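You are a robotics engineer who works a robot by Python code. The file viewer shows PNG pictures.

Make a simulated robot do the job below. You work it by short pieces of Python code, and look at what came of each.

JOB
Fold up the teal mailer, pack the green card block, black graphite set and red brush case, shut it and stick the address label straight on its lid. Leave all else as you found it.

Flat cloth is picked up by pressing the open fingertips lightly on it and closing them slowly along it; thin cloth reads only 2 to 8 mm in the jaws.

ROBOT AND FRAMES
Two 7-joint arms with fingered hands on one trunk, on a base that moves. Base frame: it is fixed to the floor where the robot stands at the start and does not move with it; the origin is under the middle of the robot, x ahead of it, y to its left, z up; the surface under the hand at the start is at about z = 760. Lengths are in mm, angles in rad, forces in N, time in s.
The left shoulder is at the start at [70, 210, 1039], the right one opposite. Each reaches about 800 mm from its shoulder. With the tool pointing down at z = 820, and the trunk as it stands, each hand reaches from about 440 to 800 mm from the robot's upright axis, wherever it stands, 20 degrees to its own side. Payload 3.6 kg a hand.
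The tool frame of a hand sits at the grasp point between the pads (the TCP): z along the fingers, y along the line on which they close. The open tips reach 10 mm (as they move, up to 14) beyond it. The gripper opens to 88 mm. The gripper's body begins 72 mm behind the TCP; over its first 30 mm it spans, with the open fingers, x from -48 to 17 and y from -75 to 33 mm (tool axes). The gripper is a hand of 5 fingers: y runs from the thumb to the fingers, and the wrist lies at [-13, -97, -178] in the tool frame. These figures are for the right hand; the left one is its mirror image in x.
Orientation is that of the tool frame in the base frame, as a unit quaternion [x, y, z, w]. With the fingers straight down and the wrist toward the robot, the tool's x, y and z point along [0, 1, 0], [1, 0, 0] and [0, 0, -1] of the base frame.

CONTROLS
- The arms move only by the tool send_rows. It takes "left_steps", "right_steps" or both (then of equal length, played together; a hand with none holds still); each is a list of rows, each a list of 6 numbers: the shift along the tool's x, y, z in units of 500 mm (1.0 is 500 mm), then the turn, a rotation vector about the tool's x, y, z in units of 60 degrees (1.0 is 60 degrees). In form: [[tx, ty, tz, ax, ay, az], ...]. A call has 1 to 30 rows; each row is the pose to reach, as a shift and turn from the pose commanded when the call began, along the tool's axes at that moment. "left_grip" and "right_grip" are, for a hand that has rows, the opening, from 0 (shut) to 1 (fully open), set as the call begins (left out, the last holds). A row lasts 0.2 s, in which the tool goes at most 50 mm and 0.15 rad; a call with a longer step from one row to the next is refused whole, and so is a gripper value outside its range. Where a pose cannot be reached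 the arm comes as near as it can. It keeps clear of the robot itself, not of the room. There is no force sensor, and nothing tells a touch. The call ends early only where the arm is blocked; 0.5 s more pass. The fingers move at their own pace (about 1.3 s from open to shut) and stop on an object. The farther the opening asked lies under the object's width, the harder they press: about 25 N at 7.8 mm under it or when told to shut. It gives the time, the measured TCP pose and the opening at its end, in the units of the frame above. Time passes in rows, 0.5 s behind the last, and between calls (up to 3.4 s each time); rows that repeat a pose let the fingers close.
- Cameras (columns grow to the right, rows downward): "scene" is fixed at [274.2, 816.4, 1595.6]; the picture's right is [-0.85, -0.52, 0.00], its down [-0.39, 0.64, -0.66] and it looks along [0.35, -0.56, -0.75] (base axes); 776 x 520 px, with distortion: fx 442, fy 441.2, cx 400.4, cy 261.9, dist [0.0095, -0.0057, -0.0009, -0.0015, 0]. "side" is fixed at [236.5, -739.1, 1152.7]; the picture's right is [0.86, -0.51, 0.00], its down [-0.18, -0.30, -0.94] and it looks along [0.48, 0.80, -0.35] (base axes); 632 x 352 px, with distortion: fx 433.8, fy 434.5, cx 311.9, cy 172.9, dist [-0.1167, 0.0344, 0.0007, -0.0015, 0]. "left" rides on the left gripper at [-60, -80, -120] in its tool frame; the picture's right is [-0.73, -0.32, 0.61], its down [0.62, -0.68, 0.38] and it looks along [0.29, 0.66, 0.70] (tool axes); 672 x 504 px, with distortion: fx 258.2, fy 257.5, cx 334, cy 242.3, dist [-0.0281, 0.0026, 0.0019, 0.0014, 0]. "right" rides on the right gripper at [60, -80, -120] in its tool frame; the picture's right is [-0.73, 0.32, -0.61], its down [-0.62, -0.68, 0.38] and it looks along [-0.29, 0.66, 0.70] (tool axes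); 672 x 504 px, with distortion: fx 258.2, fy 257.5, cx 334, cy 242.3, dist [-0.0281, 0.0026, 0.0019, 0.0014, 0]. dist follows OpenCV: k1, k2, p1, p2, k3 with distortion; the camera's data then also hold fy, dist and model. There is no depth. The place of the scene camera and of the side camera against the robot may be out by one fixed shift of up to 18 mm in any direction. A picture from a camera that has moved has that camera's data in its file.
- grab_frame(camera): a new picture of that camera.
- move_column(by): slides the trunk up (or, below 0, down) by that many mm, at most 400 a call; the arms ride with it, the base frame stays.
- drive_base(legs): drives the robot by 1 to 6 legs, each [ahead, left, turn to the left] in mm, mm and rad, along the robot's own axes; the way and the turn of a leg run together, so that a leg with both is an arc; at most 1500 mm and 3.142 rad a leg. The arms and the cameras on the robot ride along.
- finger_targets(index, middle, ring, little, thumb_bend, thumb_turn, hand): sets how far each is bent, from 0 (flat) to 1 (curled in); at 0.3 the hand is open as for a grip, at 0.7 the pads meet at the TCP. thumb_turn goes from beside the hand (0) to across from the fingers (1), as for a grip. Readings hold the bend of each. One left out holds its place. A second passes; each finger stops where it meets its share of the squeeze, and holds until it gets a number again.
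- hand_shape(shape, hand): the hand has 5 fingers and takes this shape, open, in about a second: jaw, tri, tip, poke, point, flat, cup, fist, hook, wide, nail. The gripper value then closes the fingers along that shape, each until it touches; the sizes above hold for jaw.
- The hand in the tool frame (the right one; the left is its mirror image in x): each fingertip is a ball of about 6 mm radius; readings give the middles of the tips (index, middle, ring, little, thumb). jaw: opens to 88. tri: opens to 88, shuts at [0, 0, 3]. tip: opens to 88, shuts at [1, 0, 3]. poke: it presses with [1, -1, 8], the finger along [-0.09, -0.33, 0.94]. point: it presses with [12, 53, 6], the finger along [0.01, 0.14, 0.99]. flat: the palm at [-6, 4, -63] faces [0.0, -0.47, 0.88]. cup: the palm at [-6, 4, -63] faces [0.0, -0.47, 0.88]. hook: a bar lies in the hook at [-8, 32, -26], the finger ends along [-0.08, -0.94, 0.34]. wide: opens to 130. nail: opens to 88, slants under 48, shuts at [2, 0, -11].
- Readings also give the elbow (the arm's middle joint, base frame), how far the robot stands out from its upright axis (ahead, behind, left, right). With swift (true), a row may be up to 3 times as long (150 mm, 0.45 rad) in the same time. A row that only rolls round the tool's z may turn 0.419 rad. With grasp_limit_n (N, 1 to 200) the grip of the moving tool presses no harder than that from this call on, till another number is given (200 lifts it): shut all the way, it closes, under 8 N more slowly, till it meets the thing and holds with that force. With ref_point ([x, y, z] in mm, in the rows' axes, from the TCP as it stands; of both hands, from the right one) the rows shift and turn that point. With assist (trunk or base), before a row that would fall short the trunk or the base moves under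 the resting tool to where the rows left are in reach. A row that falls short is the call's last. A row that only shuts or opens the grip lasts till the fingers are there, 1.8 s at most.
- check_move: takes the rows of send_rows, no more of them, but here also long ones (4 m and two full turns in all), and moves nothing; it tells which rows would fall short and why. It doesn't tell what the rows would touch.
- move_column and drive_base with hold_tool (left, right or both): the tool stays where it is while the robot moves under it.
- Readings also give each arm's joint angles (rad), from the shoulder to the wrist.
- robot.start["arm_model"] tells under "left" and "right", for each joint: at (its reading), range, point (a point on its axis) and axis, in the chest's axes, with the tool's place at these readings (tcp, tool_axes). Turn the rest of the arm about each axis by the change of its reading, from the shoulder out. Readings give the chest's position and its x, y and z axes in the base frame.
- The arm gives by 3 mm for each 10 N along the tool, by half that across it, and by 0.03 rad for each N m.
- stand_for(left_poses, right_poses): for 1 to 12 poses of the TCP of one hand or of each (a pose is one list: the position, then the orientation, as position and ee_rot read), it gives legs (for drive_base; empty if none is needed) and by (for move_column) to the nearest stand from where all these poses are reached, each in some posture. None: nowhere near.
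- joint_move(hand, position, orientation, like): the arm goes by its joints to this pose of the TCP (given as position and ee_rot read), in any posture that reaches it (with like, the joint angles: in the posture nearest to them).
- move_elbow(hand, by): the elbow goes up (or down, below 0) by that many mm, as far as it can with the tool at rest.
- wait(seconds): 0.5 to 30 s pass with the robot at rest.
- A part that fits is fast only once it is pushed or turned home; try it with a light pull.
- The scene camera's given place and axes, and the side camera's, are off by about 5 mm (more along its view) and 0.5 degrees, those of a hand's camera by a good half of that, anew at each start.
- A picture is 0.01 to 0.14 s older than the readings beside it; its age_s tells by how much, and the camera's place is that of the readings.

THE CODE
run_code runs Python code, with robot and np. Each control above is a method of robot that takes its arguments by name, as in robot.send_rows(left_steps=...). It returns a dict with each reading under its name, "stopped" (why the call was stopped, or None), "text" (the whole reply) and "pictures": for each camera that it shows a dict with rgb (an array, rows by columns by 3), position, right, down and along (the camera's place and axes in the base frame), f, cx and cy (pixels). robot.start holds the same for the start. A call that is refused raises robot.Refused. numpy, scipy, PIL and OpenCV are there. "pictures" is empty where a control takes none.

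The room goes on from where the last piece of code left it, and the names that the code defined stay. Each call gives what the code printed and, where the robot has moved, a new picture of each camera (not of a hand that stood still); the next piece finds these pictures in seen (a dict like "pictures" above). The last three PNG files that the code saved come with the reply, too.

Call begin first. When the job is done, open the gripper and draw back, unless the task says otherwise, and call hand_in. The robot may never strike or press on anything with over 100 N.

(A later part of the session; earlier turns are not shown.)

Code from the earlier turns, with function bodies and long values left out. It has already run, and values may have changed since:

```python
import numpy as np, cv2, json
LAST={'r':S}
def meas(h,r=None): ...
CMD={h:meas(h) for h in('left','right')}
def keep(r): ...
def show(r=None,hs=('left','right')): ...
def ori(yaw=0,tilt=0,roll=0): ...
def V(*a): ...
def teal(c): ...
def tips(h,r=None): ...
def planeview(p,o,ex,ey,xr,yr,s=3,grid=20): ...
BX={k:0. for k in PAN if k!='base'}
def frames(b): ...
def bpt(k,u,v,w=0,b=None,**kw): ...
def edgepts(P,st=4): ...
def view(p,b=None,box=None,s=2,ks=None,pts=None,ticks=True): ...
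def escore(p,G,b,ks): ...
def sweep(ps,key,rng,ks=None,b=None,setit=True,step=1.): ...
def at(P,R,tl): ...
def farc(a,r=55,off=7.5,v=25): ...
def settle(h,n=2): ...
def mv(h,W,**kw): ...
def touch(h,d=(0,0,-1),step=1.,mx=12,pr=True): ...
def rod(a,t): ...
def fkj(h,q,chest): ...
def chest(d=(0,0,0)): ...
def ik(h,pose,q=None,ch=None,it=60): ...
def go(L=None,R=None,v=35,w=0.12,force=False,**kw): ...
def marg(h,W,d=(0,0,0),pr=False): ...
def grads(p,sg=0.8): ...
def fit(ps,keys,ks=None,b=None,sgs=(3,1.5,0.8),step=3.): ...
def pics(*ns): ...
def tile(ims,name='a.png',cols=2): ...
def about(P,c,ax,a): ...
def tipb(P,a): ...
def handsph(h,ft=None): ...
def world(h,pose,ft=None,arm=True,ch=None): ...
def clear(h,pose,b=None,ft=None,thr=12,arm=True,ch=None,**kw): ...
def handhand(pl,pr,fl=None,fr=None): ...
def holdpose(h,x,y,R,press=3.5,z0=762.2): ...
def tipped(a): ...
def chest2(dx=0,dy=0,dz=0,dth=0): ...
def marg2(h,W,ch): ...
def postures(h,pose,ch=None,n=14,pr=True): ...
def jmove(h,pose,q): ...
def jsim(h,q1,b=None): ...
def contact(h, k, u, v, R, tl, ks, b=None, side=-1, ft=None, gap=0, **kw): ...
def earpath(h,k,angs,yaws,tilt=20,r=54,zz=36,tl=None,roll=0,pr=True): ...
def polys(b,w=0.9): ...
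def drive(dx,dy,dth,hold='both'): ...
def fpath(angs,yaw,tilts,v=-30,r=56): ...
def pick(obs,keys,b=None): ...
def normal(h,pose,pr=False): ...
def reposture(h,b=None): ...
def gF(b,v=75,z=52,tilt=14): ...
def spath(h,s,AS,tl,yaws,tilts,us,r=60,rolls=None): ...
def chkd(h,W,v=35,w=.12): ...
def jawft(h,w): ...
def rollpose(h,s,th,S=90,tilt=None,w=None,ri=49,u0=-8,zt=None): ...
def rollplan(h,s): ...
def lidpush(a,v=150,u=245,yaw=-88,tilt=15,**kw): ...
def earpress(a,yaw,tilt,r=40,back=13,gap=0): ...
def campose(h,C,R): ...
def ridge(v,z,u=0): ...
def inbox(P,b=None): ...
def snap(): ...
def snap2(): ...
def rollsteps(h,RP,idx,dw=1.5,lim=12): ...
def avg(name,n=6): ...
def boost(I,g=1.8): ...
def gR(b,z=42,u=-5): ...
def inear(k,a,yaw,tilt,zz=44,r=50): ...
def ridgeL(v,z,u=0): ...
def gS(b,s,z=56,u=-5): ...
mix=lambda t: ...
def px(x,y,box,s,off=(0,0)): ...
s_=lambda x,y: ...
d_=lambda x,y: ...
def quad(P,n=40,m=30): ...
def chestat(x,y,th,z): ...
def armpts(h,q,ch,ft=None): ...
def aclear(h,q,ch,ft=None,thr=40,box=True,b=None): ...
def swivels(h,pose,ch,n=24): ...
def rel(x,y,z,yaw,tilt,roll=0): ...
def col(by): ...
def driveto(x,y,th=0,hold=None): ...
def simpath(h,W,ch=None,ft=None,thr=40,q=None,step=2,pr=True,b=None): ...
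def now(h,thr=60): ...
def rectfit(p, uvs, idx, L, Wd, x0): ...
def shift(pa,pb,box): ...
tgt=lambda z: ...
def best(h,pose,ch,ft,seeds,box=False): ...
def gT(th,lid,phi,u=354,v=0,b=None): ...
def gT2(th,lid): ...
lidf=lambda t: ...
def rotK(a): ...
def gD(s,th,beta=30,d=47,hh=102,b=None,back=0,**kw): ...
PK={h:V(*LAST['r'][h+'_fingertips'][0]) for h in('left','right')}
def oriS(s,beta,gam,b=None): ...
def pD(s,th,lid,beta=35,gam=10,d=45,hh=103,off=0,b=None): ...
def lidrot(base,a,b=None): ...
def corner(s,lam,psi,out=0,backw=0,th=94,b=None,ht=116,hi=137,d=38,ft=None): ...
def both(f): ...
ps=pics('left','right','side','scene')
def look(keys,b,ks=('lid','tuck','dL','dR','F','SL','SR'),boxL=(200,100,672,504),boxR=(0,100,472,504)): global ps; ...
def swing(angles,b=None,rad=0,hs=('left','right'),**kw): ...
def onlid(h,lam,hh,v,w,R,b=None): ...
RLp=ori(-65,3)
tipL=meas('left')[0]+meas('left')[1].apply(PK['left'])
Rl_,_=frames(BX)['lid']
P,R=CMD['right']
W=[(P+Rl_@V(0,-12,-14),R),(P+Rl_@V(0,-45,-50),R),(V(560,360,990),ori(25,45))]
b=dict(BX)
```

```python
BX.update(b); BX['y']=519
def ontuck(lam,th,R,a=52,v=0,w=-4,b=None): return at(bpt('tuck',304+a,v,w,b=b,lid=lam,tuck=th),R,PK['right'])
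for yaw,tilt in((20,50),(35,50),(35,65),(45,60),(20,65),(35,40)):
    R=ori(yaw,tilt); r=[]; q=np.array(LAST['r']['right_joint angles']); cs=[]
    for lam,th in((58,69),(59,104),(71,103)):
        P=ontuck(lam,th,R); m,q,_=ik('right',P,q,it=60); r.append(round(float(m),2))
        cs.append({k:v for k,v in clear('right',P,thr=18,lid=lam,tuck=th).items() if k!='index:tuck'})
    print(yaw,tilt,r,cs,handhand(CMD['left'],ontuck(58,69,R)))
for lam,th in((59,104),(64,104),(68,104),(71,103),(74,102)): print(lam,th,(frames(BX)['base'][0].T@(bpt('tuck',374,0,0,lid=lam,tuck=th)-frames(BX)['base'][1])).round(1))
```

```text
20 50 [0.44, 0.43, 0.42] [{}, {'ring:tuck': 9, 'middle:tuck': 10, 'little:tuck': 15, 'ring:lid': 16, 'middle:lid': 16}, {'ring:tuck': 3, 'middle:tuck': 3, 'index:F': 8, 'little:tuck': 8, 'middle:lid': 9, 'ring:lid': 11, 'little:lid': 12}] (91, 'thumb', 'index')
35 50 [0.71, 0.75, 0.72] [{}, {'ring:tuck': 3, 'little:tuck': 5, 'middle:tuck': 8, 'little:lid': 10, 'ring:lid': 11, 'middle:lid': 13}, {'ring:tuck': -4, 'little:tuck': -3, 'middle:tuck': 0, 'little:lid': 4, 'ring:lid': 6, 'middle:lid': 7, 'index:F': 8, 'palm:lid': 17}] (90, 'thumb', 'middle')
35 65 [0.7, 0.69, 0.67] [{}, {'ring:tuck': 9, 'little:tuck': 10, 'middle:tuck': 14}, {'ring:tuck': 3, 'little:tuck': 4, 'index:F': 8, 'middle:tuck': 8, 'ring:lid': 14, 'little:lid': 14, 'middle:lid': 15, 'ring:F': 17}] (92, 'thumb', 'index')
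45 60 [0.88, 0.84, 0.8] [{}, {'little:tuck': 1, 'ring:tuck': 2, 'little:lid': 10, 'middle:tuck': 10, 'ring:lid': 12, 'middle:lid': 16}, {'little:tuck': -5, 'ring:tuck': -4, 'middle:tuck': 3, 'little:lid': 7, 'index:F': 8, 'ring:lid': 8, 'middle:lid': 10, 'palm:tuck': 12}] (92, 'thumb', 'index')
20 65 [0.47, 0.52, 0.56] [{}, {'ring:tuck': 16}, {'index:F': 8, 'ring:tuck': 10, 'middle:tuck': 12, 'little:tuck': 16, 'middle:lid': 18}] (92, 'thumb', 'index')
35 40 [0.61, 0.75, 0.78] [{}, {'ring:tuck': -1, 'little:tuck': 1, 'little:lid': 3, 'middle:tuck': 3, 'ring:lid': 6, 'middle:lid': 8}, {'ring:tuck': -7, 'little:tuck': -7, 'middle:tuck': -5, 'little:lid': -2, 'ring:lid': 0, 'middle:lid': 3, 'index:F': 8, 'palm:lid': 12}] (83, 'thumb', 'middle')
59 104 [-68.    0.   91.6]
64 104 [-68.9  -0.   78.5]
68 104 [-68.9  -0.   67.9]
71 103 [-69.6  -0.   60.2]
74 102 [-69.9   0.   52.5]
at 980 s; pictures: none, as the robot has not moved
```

```python
RRp=ori(15,72); lam=BX['lid']
P0=ontuck(lam,69,RRp,w=-30)
W=[(V(520,420,960),ori(22,60)),P0]
simpath('right',W,thr=25,step=1); print(chkd('right',W+[ontuck(lam,104,RRp)]))
go(R=W,v=14,w=.08); show()
go(R=[ontuck(lam,69,RRp,w=-7)]+[ontuck(lam,t,RRp) for t in(76,84,92,98,104)],v=6); show()
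b={**BX,'tuck':103}; look(['lid','tuck','x','y','yaw'],b,boxL=(200,50,672,504),boxR=(0,50,472,504))
```

```text
min margin 0.34 {'box': ('index', 23, [538.0, 521.0, 918.0])} end q [-0.3   0.09 -0.53  1.62  0.29  0.62 -0.38] elb [107. 327. 981.]
every row is in reach
left [657.2 564.  892.5] err [-1.2 -0.2 -0.5] [ 0.1 -0.1  0.1] w 0.0 q [ 1.06  0.59 -1.5   1.49  1.3  -0.63 -0.22] elb [ 447.  887. 1150.]
right [540.4 521.6 917.8] err [2.5 0.3 0.1] [ 0.   0.3 -0.2] w 0.0 q [-0.37 -0.06 -0.37  1.63 -0.11  0.6  -0.08] elb [ 91. 372. 985.]
t 983.8 stopped None base [115.1, 552.2, -0.072] chest [119.6, 551.4, 1279.2]
left [656.7 564.2 892.5] err [-1.7  0.  -0.5] [ 0.1 -0.1  0.1] w 0.0 q [ 1.06  0.59 -1.5   1.49  1.3  -0.63 -0.22] elb [ 447.  887. 1150.]
right [575.5 519.8 874.2] err [ 0.1  0.3 -0.6] [ 0.1  0.1 -0.1] w 0.0 q [-0.18 -0.03 -0.42  1.34  0.06  0.73 -0.16] elb [146. 358. 977.]
t 986.7 stopped None base [115.1, 552.2, -0.072] chest [119.1, 551.5, 1279.7]
{'lid': 61.3, 'tuck': 93.1, 'x': 652.8, 'y': 522.8, 'yaw': -0.2}
at 987 s; pictures: scene, right, side, a.png
```

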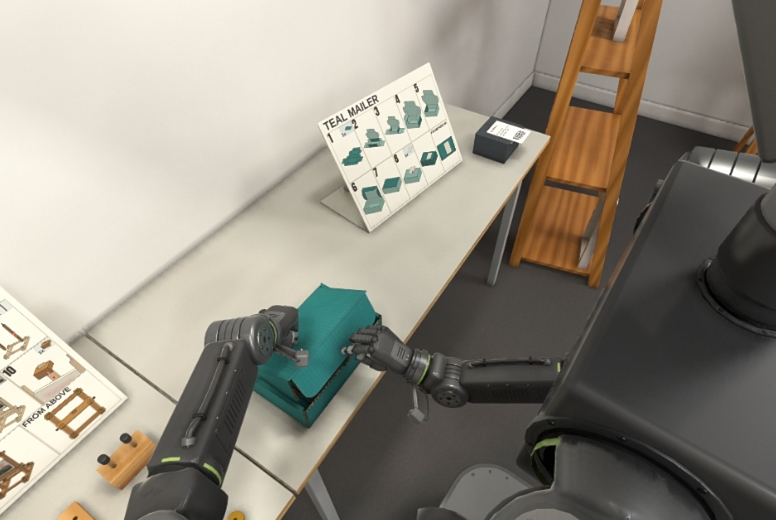

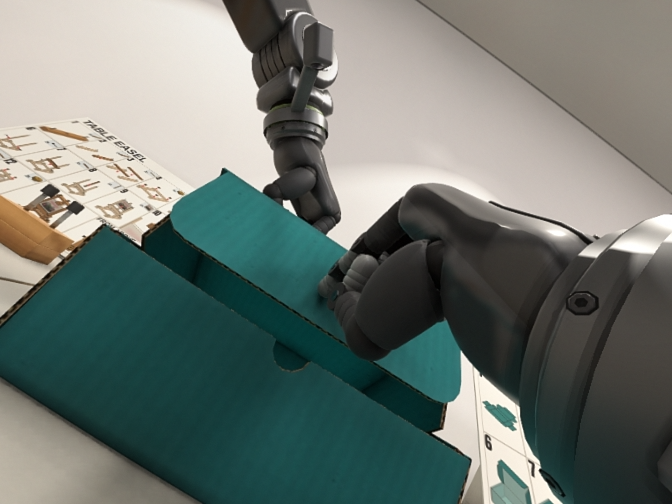

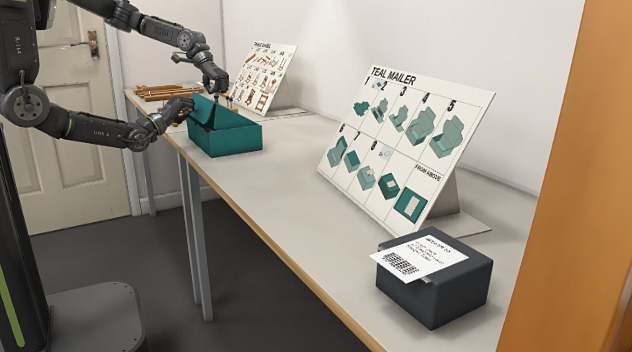

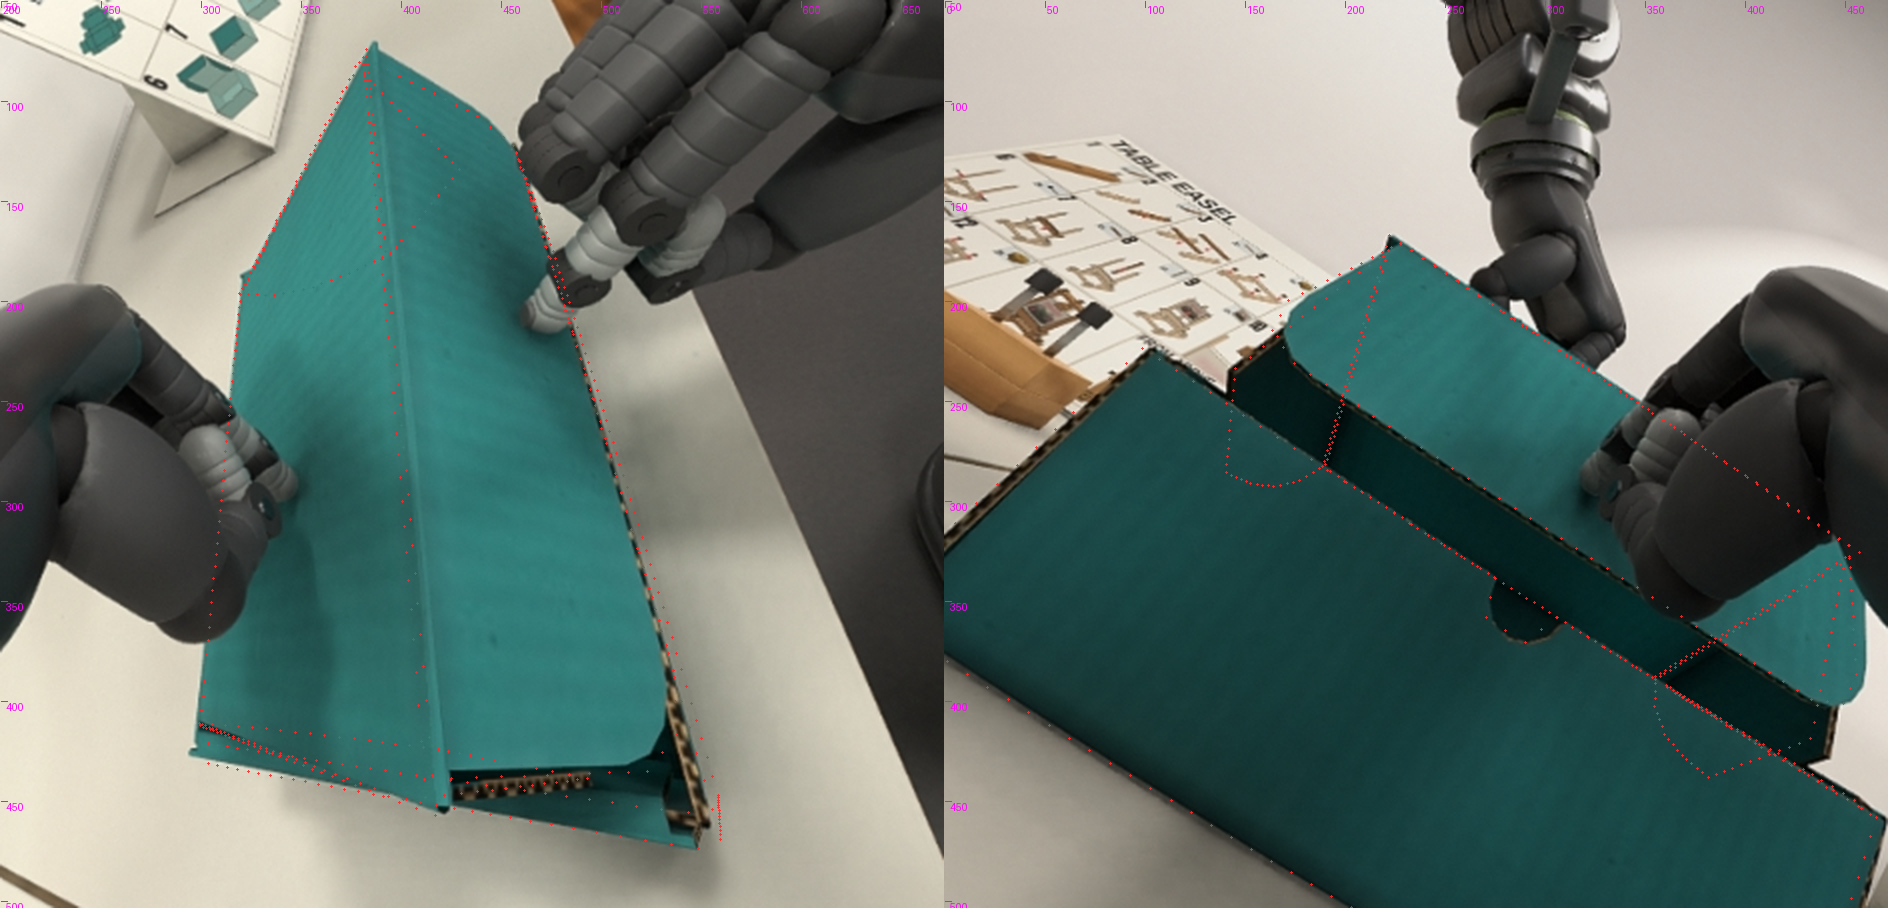

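```python
BX.update(b)
def loc(h,k,b=None):
    Rk,tk=frames(b or BX)[k]; P,R=meas(h)[:2]; return (Rk.T@(P+R.apply(PK[h])-tk)).round(1)
print(loc('left','lid'),loc('right','tuck'))
lam=BX['lid']
go(R=[ontuck(lam,86,RRp,a=54,w=-5)],v=5)
l0=loc('left','lid')
go(L=[onlid('left',lam,l0[0]-152.5,40,l0[2],RLp),onlid('left',lam,55,32,l0[2]+.5,RLp)],v=6); show()
b={**BX,'tuck':85}; look(['lid','tuck','x','y','yaw'],b,boxL=(200,50,672,504),boxR=(0,50,472,504))
print(loc('left','lid',b),loc('right','tuck',b))
```

```text
[248.2  40.   -5. ] [351.6  -0.8  -5.1]
left [688.8 557.9 871.2] err [-2.5  1.8  0.1] [ 0.1 -0.1  0.1] w 0.0 q [ 1.04  0.48 -1.47  1.25  1.44 -0.62 -0.42] elb [ 459.  853. 1137.]
right [566.1 520.6 871.5] err [-1.1 -0.  -1.1] [ 0.   0.2 -0.3] w 0.0 q [-0.2  -0.03 -0.42  1.35  0.06  0.74 -0.16] elb [138. 358. 973.]
t 989.9 stopped None base [115.1, 552.2, -0.072] chest [119.2, 551.5, 1279.7]
{'lid': 62.4, 'tuck': 85.1, 'x': 651.5, 'y': 521.2, 'yaw': -0.4}
[208.5  35.6  -5.2] [355.7   1.4  -4.6]
at 990 s; pictures: scene, right, left, side, a.png
```

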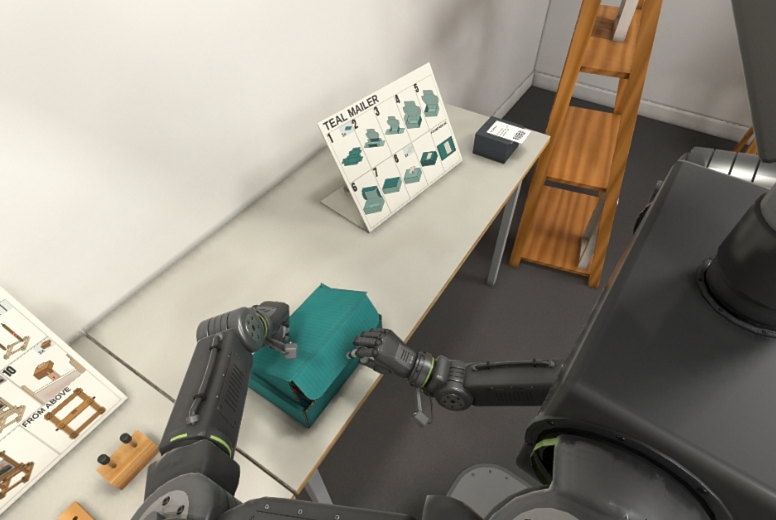

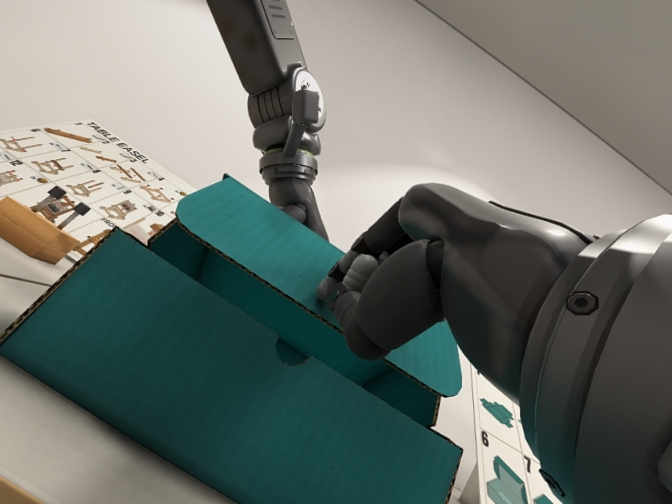

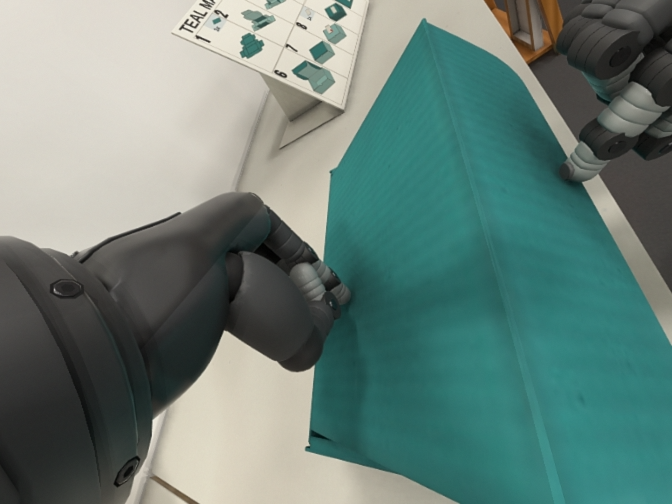

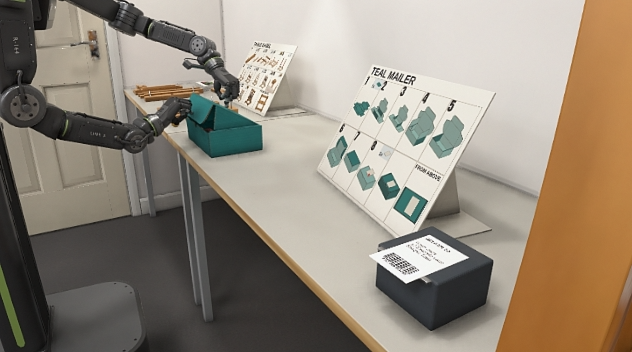

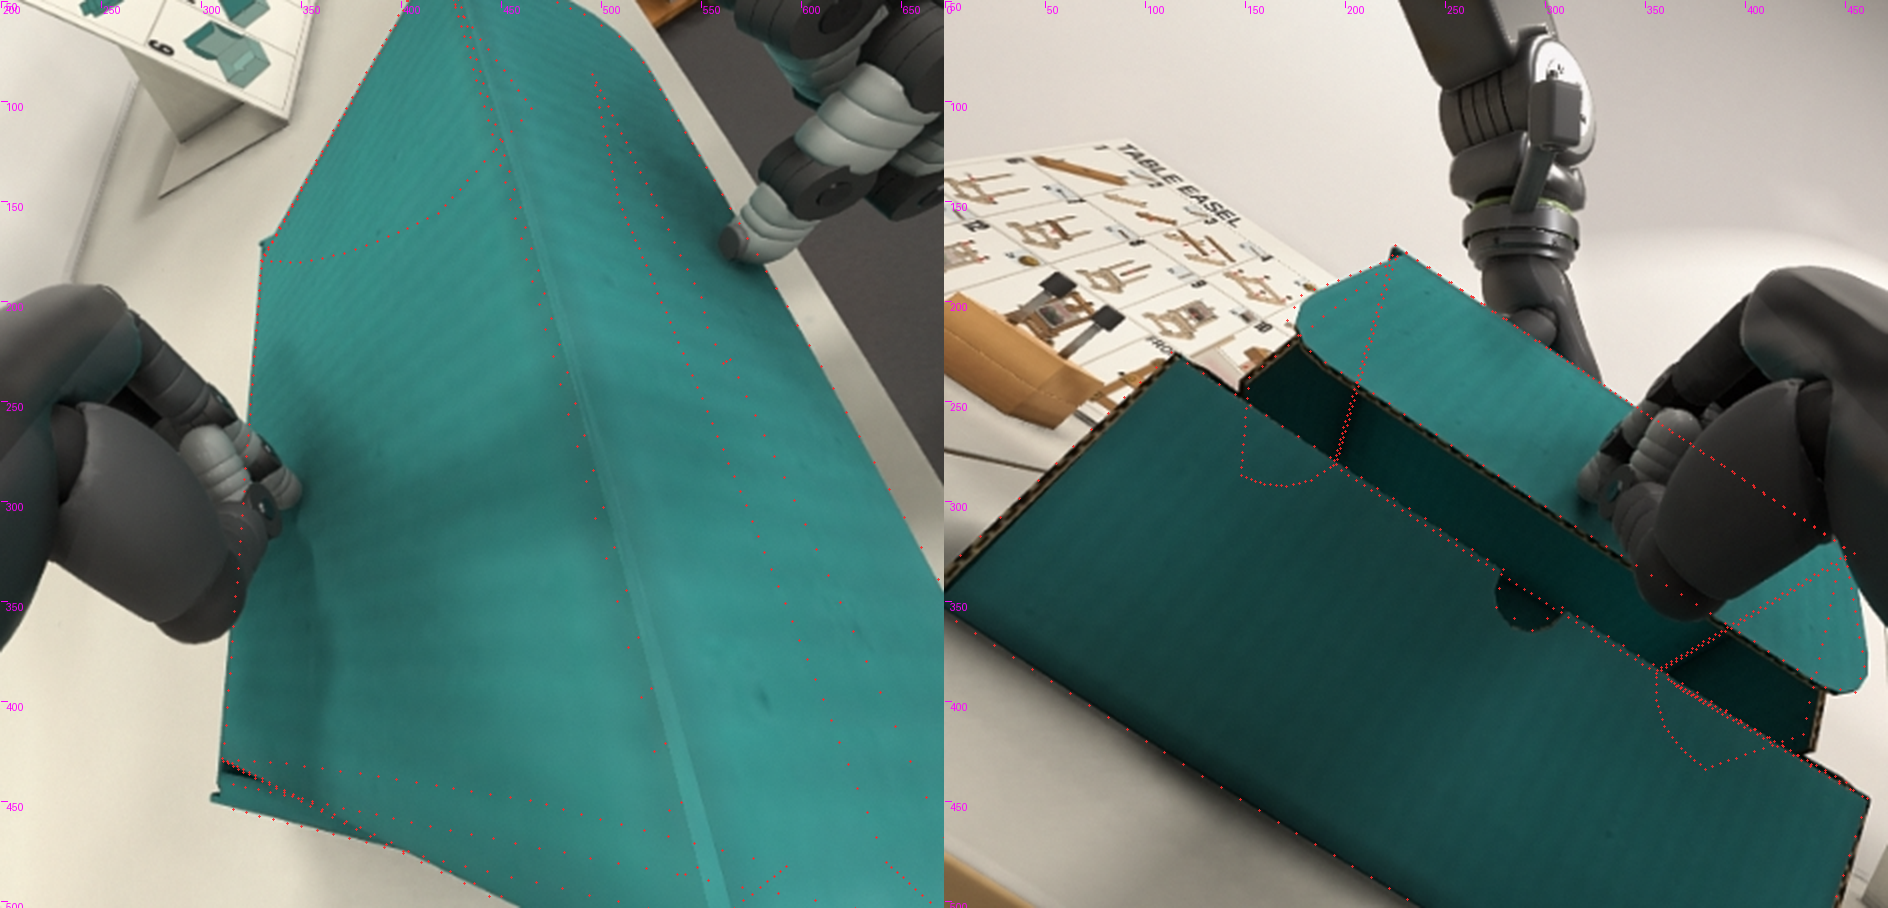

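```python
BX.update(b); lam=BX['lid']
go(R=[ontuck(lam,t,RRp,a=a,w=-4.5) for t,a in((88,58),(94,60),(99,60),(103,60))],v=4); show()
b={**BX,'tuck':101}; look(['lid','tuck','x','y','yaw'],b,boxL=(200,50,672,504),boxR=(0,50,472,504))
print(loc('left','lid',b),loc('right','tuck',b))
Rb_,tb_=frames(b)['base']; print('tip',(Rb_.T@(bpt('tuck',374,0,0,b=b)-tb_)).round(1))
```

```text
left [688.  557.2 870.8] err [-3.3  1.1 -0.3] [ 0.1 -0.1  0.1] w 0.0 q [ 1.04  0.48 -1.47  1.25  1.44 -0.62 -0.42] elb [ 456.  850. 1139.]
right [577.  519.  854.4] err [-0.6 -0.1 -0.7] [ 0.2  0.2 -0.2] w 0.0 q [-0.14 -0.02 -0.44  1.23  0.1   0.8  -0.18] elb [161. 357. 973.]
t 992.1 stopped None base [115.0, 552.2, -0.072] chest [119.6, 551.3, 1279.3]
{'lid': 65.2, 'tuck': 95.7, 'x': 656.0, 'y': 522.6, 'yaw': -0.4}
[212.8  33.4  -5.1] [359.4  -1.5  -3.3]
tip [-78.7  -0.   78.4]
at 992 s; pictures: scene, right, side, a.png
```

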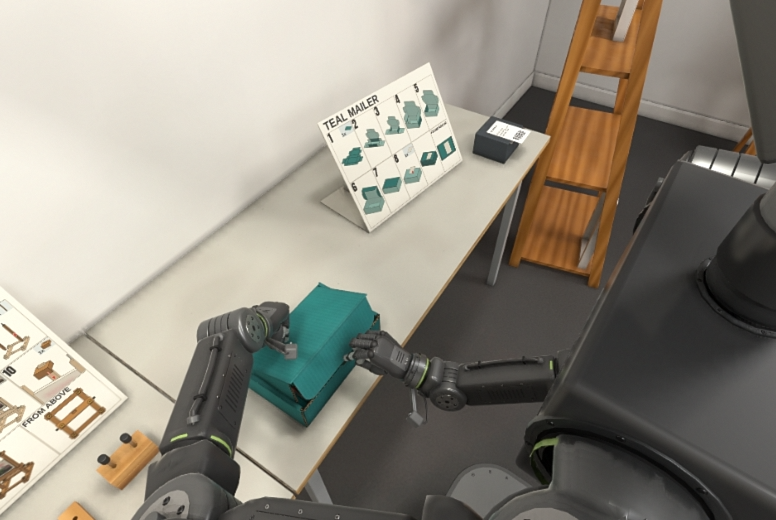

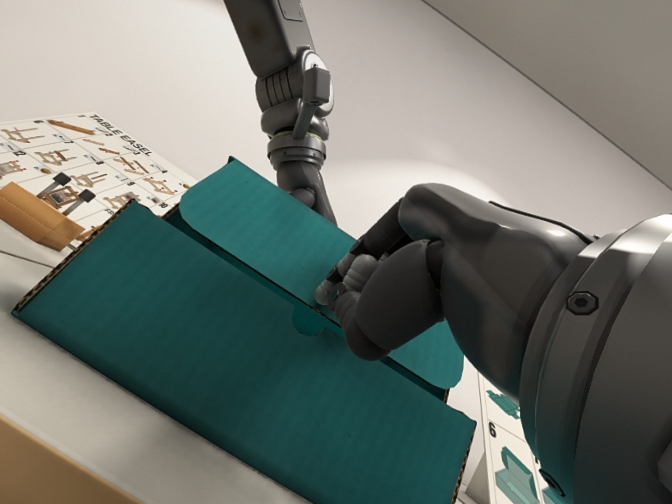

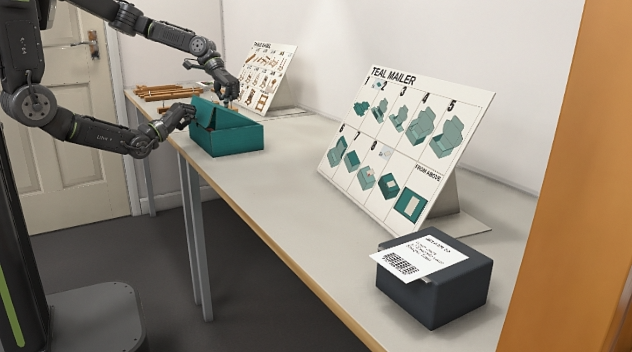

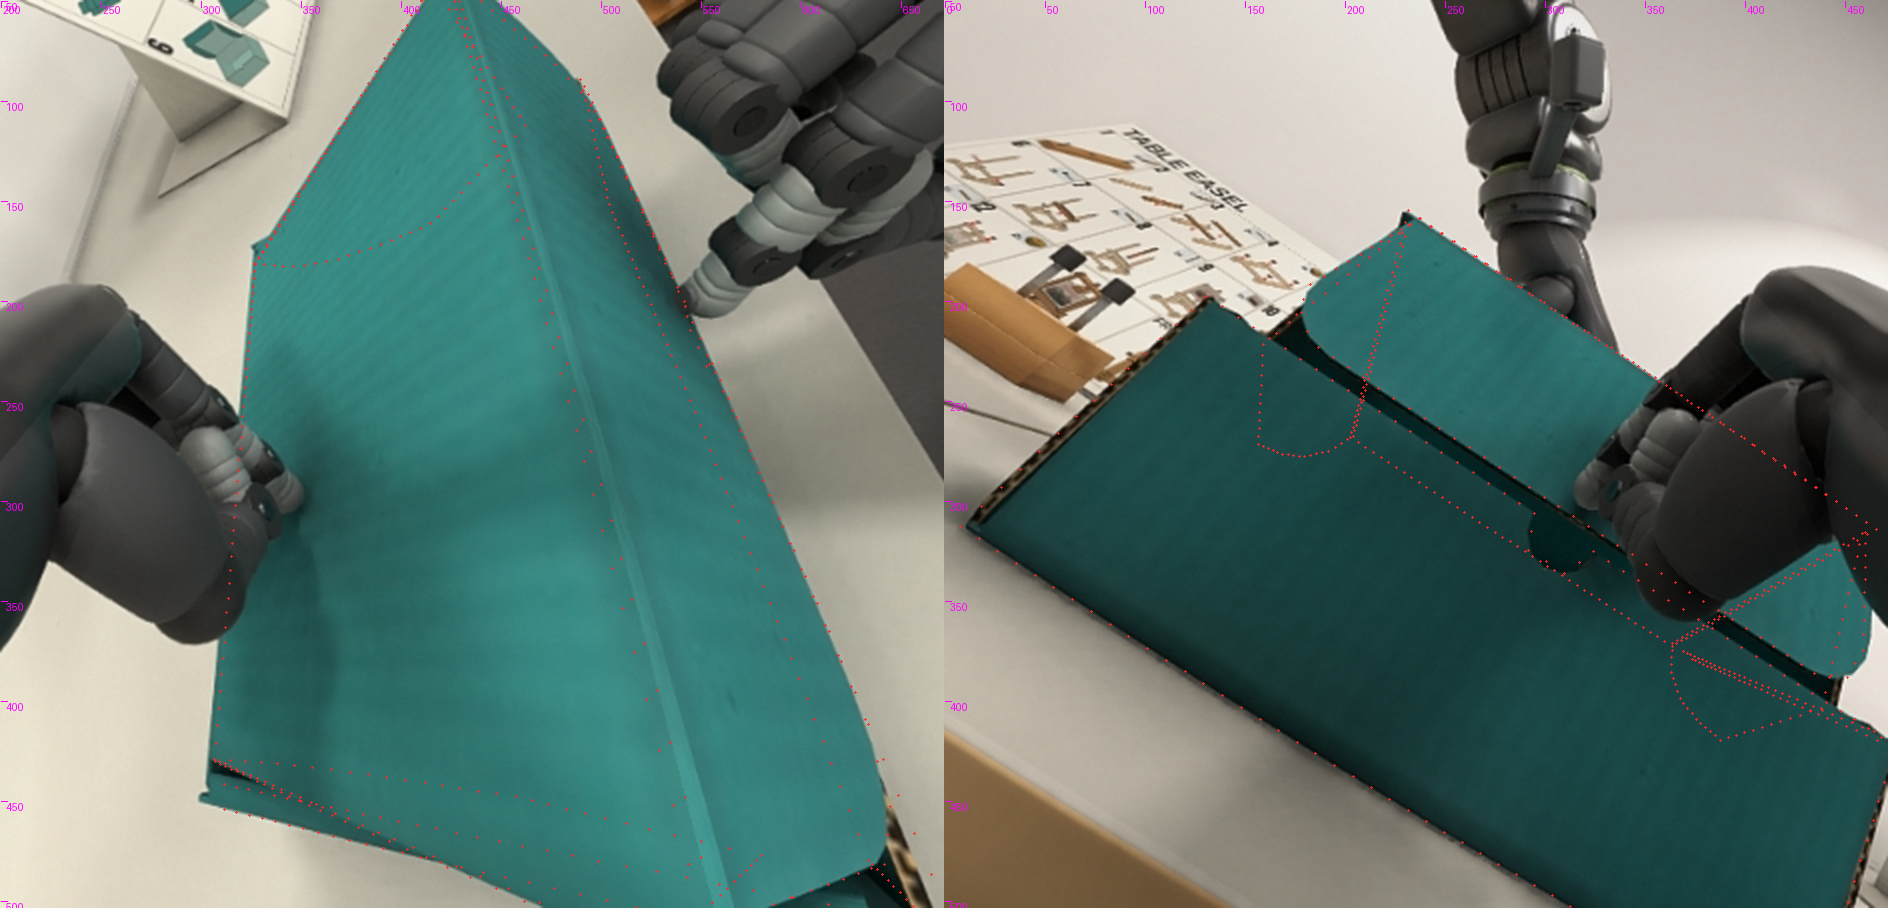

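```python
BX.update(b)
offL=CMD['left'][0]-meas('left')[0]; print(offL)
P,R=CMD['right']; go(R=[(P+V(-4,0,5),R)],v=3)
T=onlid('left',62.5,34,25,-5.1,RLp)
go(L=[(T[0]+offL,T[1])],v=4); show()
b={**BX,'tuck':93,'lid':63}; look(['lid','tuck','x','y','yaw'],b,boxL=(200,50,672,504),boxR=(0,50,472,504))
print(loc('left','lid',b),loc('right','tuck',b))
Rb_,tb_=frames(b)['base']; print('tip',(Rb_.T@(bpt('tuck',374,0,0,b=b)-tb_)).round(1))
```

```text
[ 3.30486476 -1.09159459  0.34937591]
left [713.3 548.  859.9] err [-2.3  0.5 -0.5] [-0.1  0.1 -0. ] w 0.0 q [ 1.02  0.37 -1.42  1.05  1.54 -0.64 -0.6 ] elb [ 466.  825. 1129.]
right [574.7 519.3 859. ] err [ 1.1  0.2 -1.1] [ 0.2  0.2 -0.2] w 0.0 q [-0.16 -0.02 -0.44  1.27  0.1   0.78 -0.18] elb [154. 356. 971.]
t 995.3 stopped None base [115.1, 552.2, -0.072] chest [119.6, 551.2, 1279.2]
{'lid': 64.1, 'tuck': 90.1, 'x': 658.3, 'y': 521.8, 'yaw': -0.3}
[187.3  25.1  -5.4] [ 3.605e+02 -3.000e-01 -3.000e+00]
tip [-84.7  -0.   84.5]
at 995 s; pictures: scene, right, left, side, a.png
```

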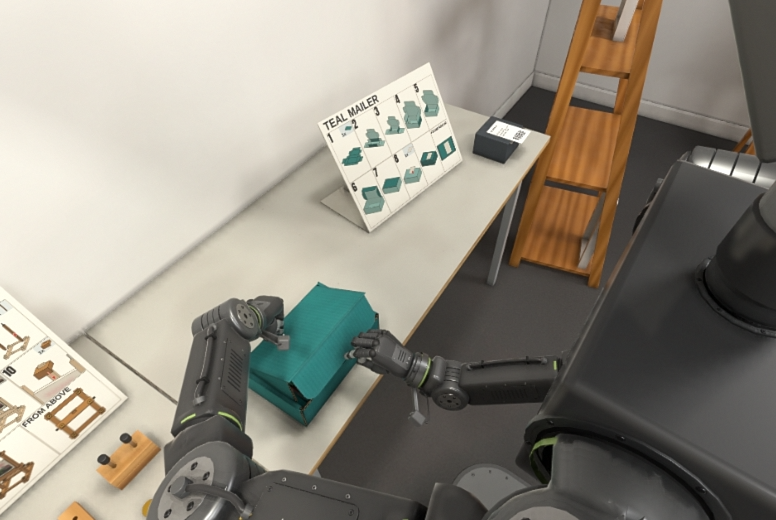

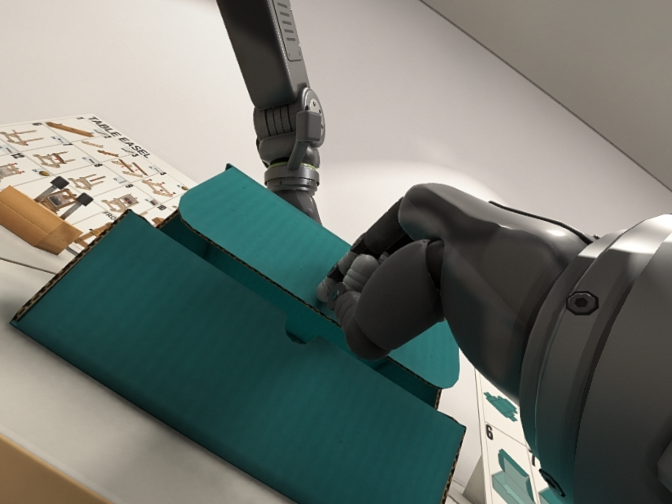

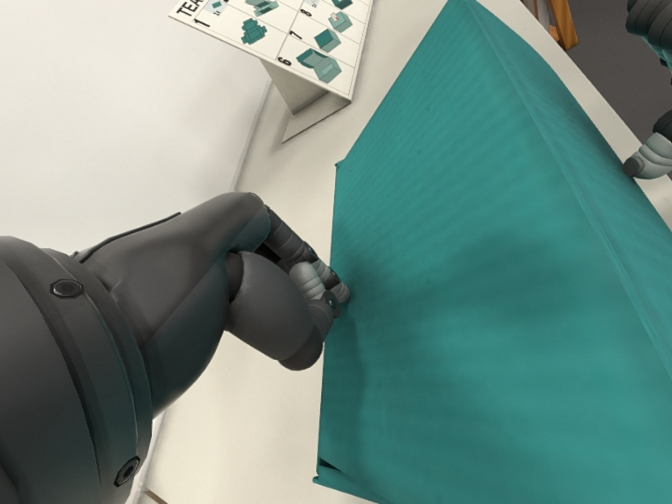

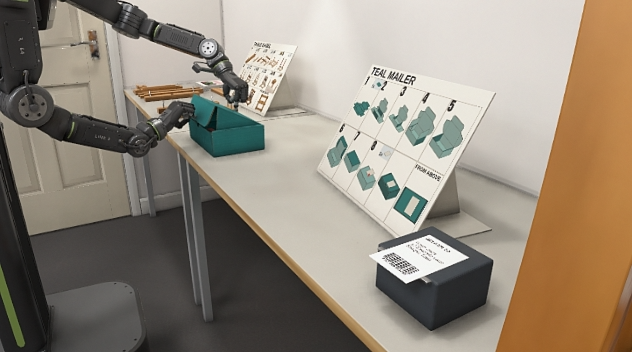

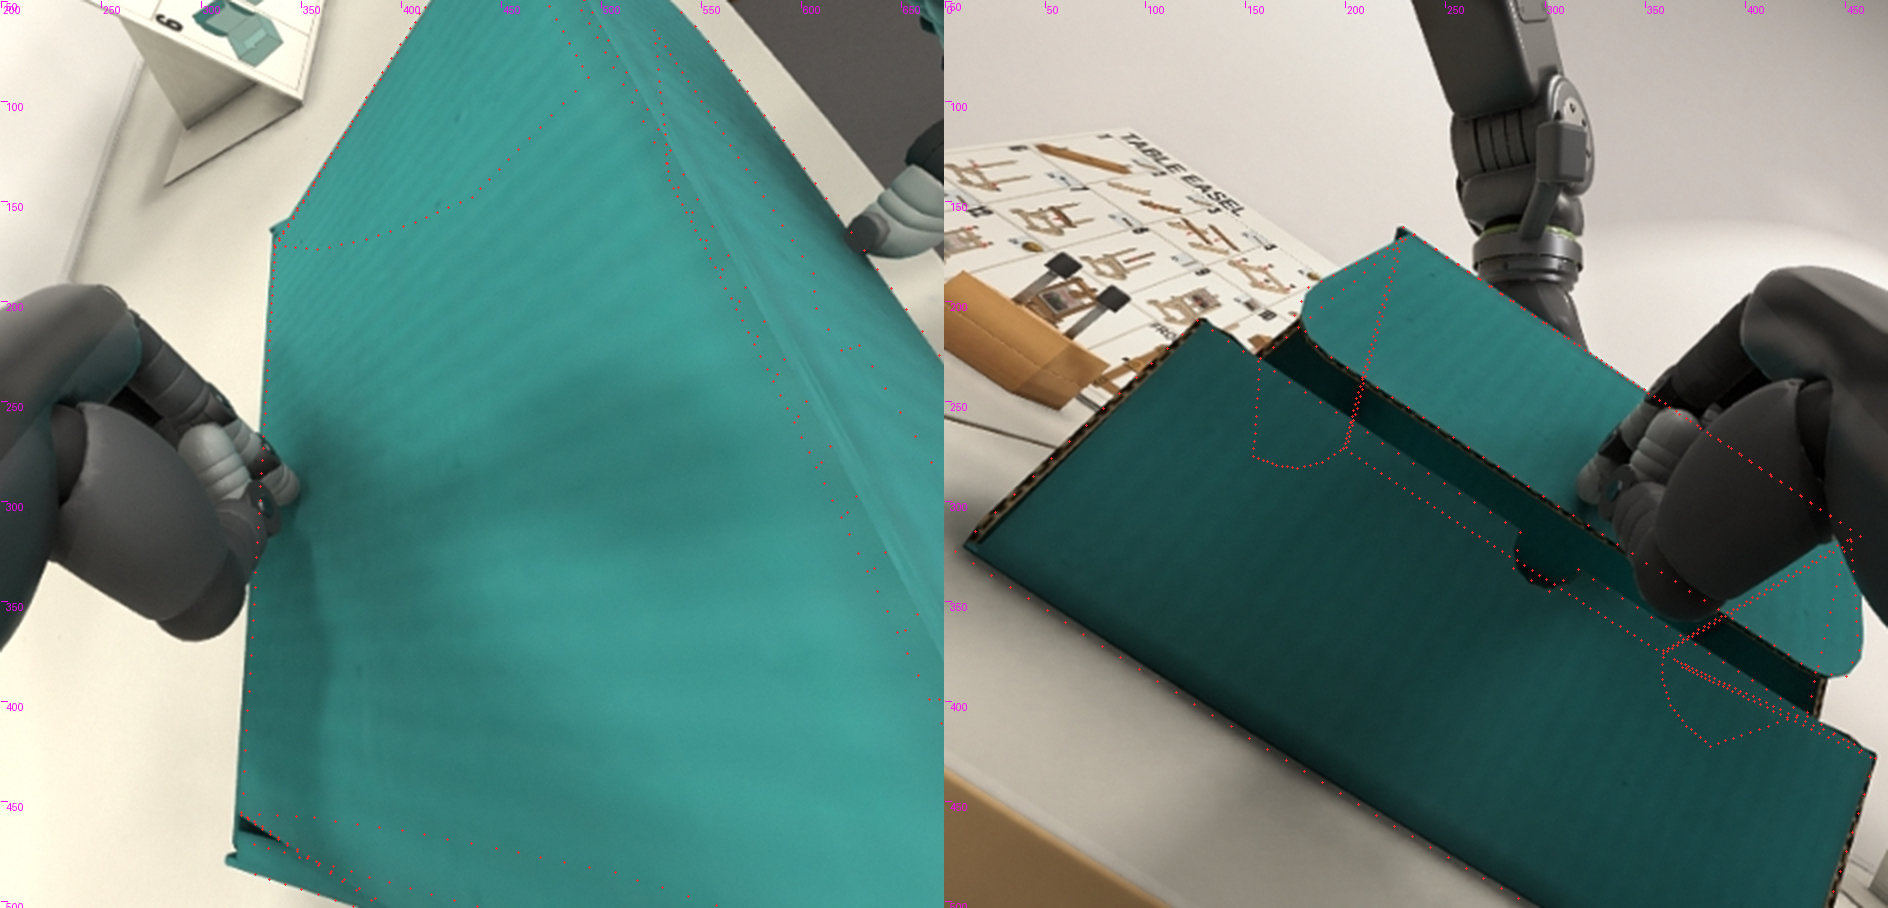

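```python
BX.update(b)
P,R=CMD['right']; go(R=[(P+V(12,0,-1.5),R)],v=3); show()
b={**BX,'tuck':100,'lid':65}; look(['lid','tuck','x','y','yaw'],b,boxL=(200,50,672,504),boxR=(0,50,472,504))
print(loc('left','lid',b),loc('right','tuck',b))
Rb_,tb_=frames(b)['base']; print('tip',(Rb_.T@(bpt('tuck',374,0,0,b=b)-tb_)).round(1))
view(ps[1],None,(60,150,480,450),4).save('b.png'); view(ps[3],None,(220,260,400,440),6).save('c.png')
```

```text
left [713.4 548.  860.2] err [-2.2  0.5 -0.2] [-0.1  0.1 -0. ] w 0.0 q [ 1.03  0.37 -1.42  1.05  1.54 -0.64 -0.6 ] elb [ 466.  825. 1129.]
right [586.1 520.4 858.6] err [ 0.5  1.3 -0. ] [ 0.2  0.2 -0.2] w 0.0 q [-0.12 -0.02 -0.44  1.23  0.1   0.78 -0.17] elb [165. 354. 974.]
t 996.7 stopped None base [115.0, 552.2, -0.072] chest [119.6, 551.3, 1279.3]
{'lid': 64.1, 'tuck': 97.0, 'x': 660.0, 'y': 521.8, 'yaw': -0.2}
[188.9  25.   -4.9] [356.4   0.9  -0.7]
tip [-77.1  -0.   80.7]
at 997 s; pictures: scene, right, side, a.png, b.png, c.png
```

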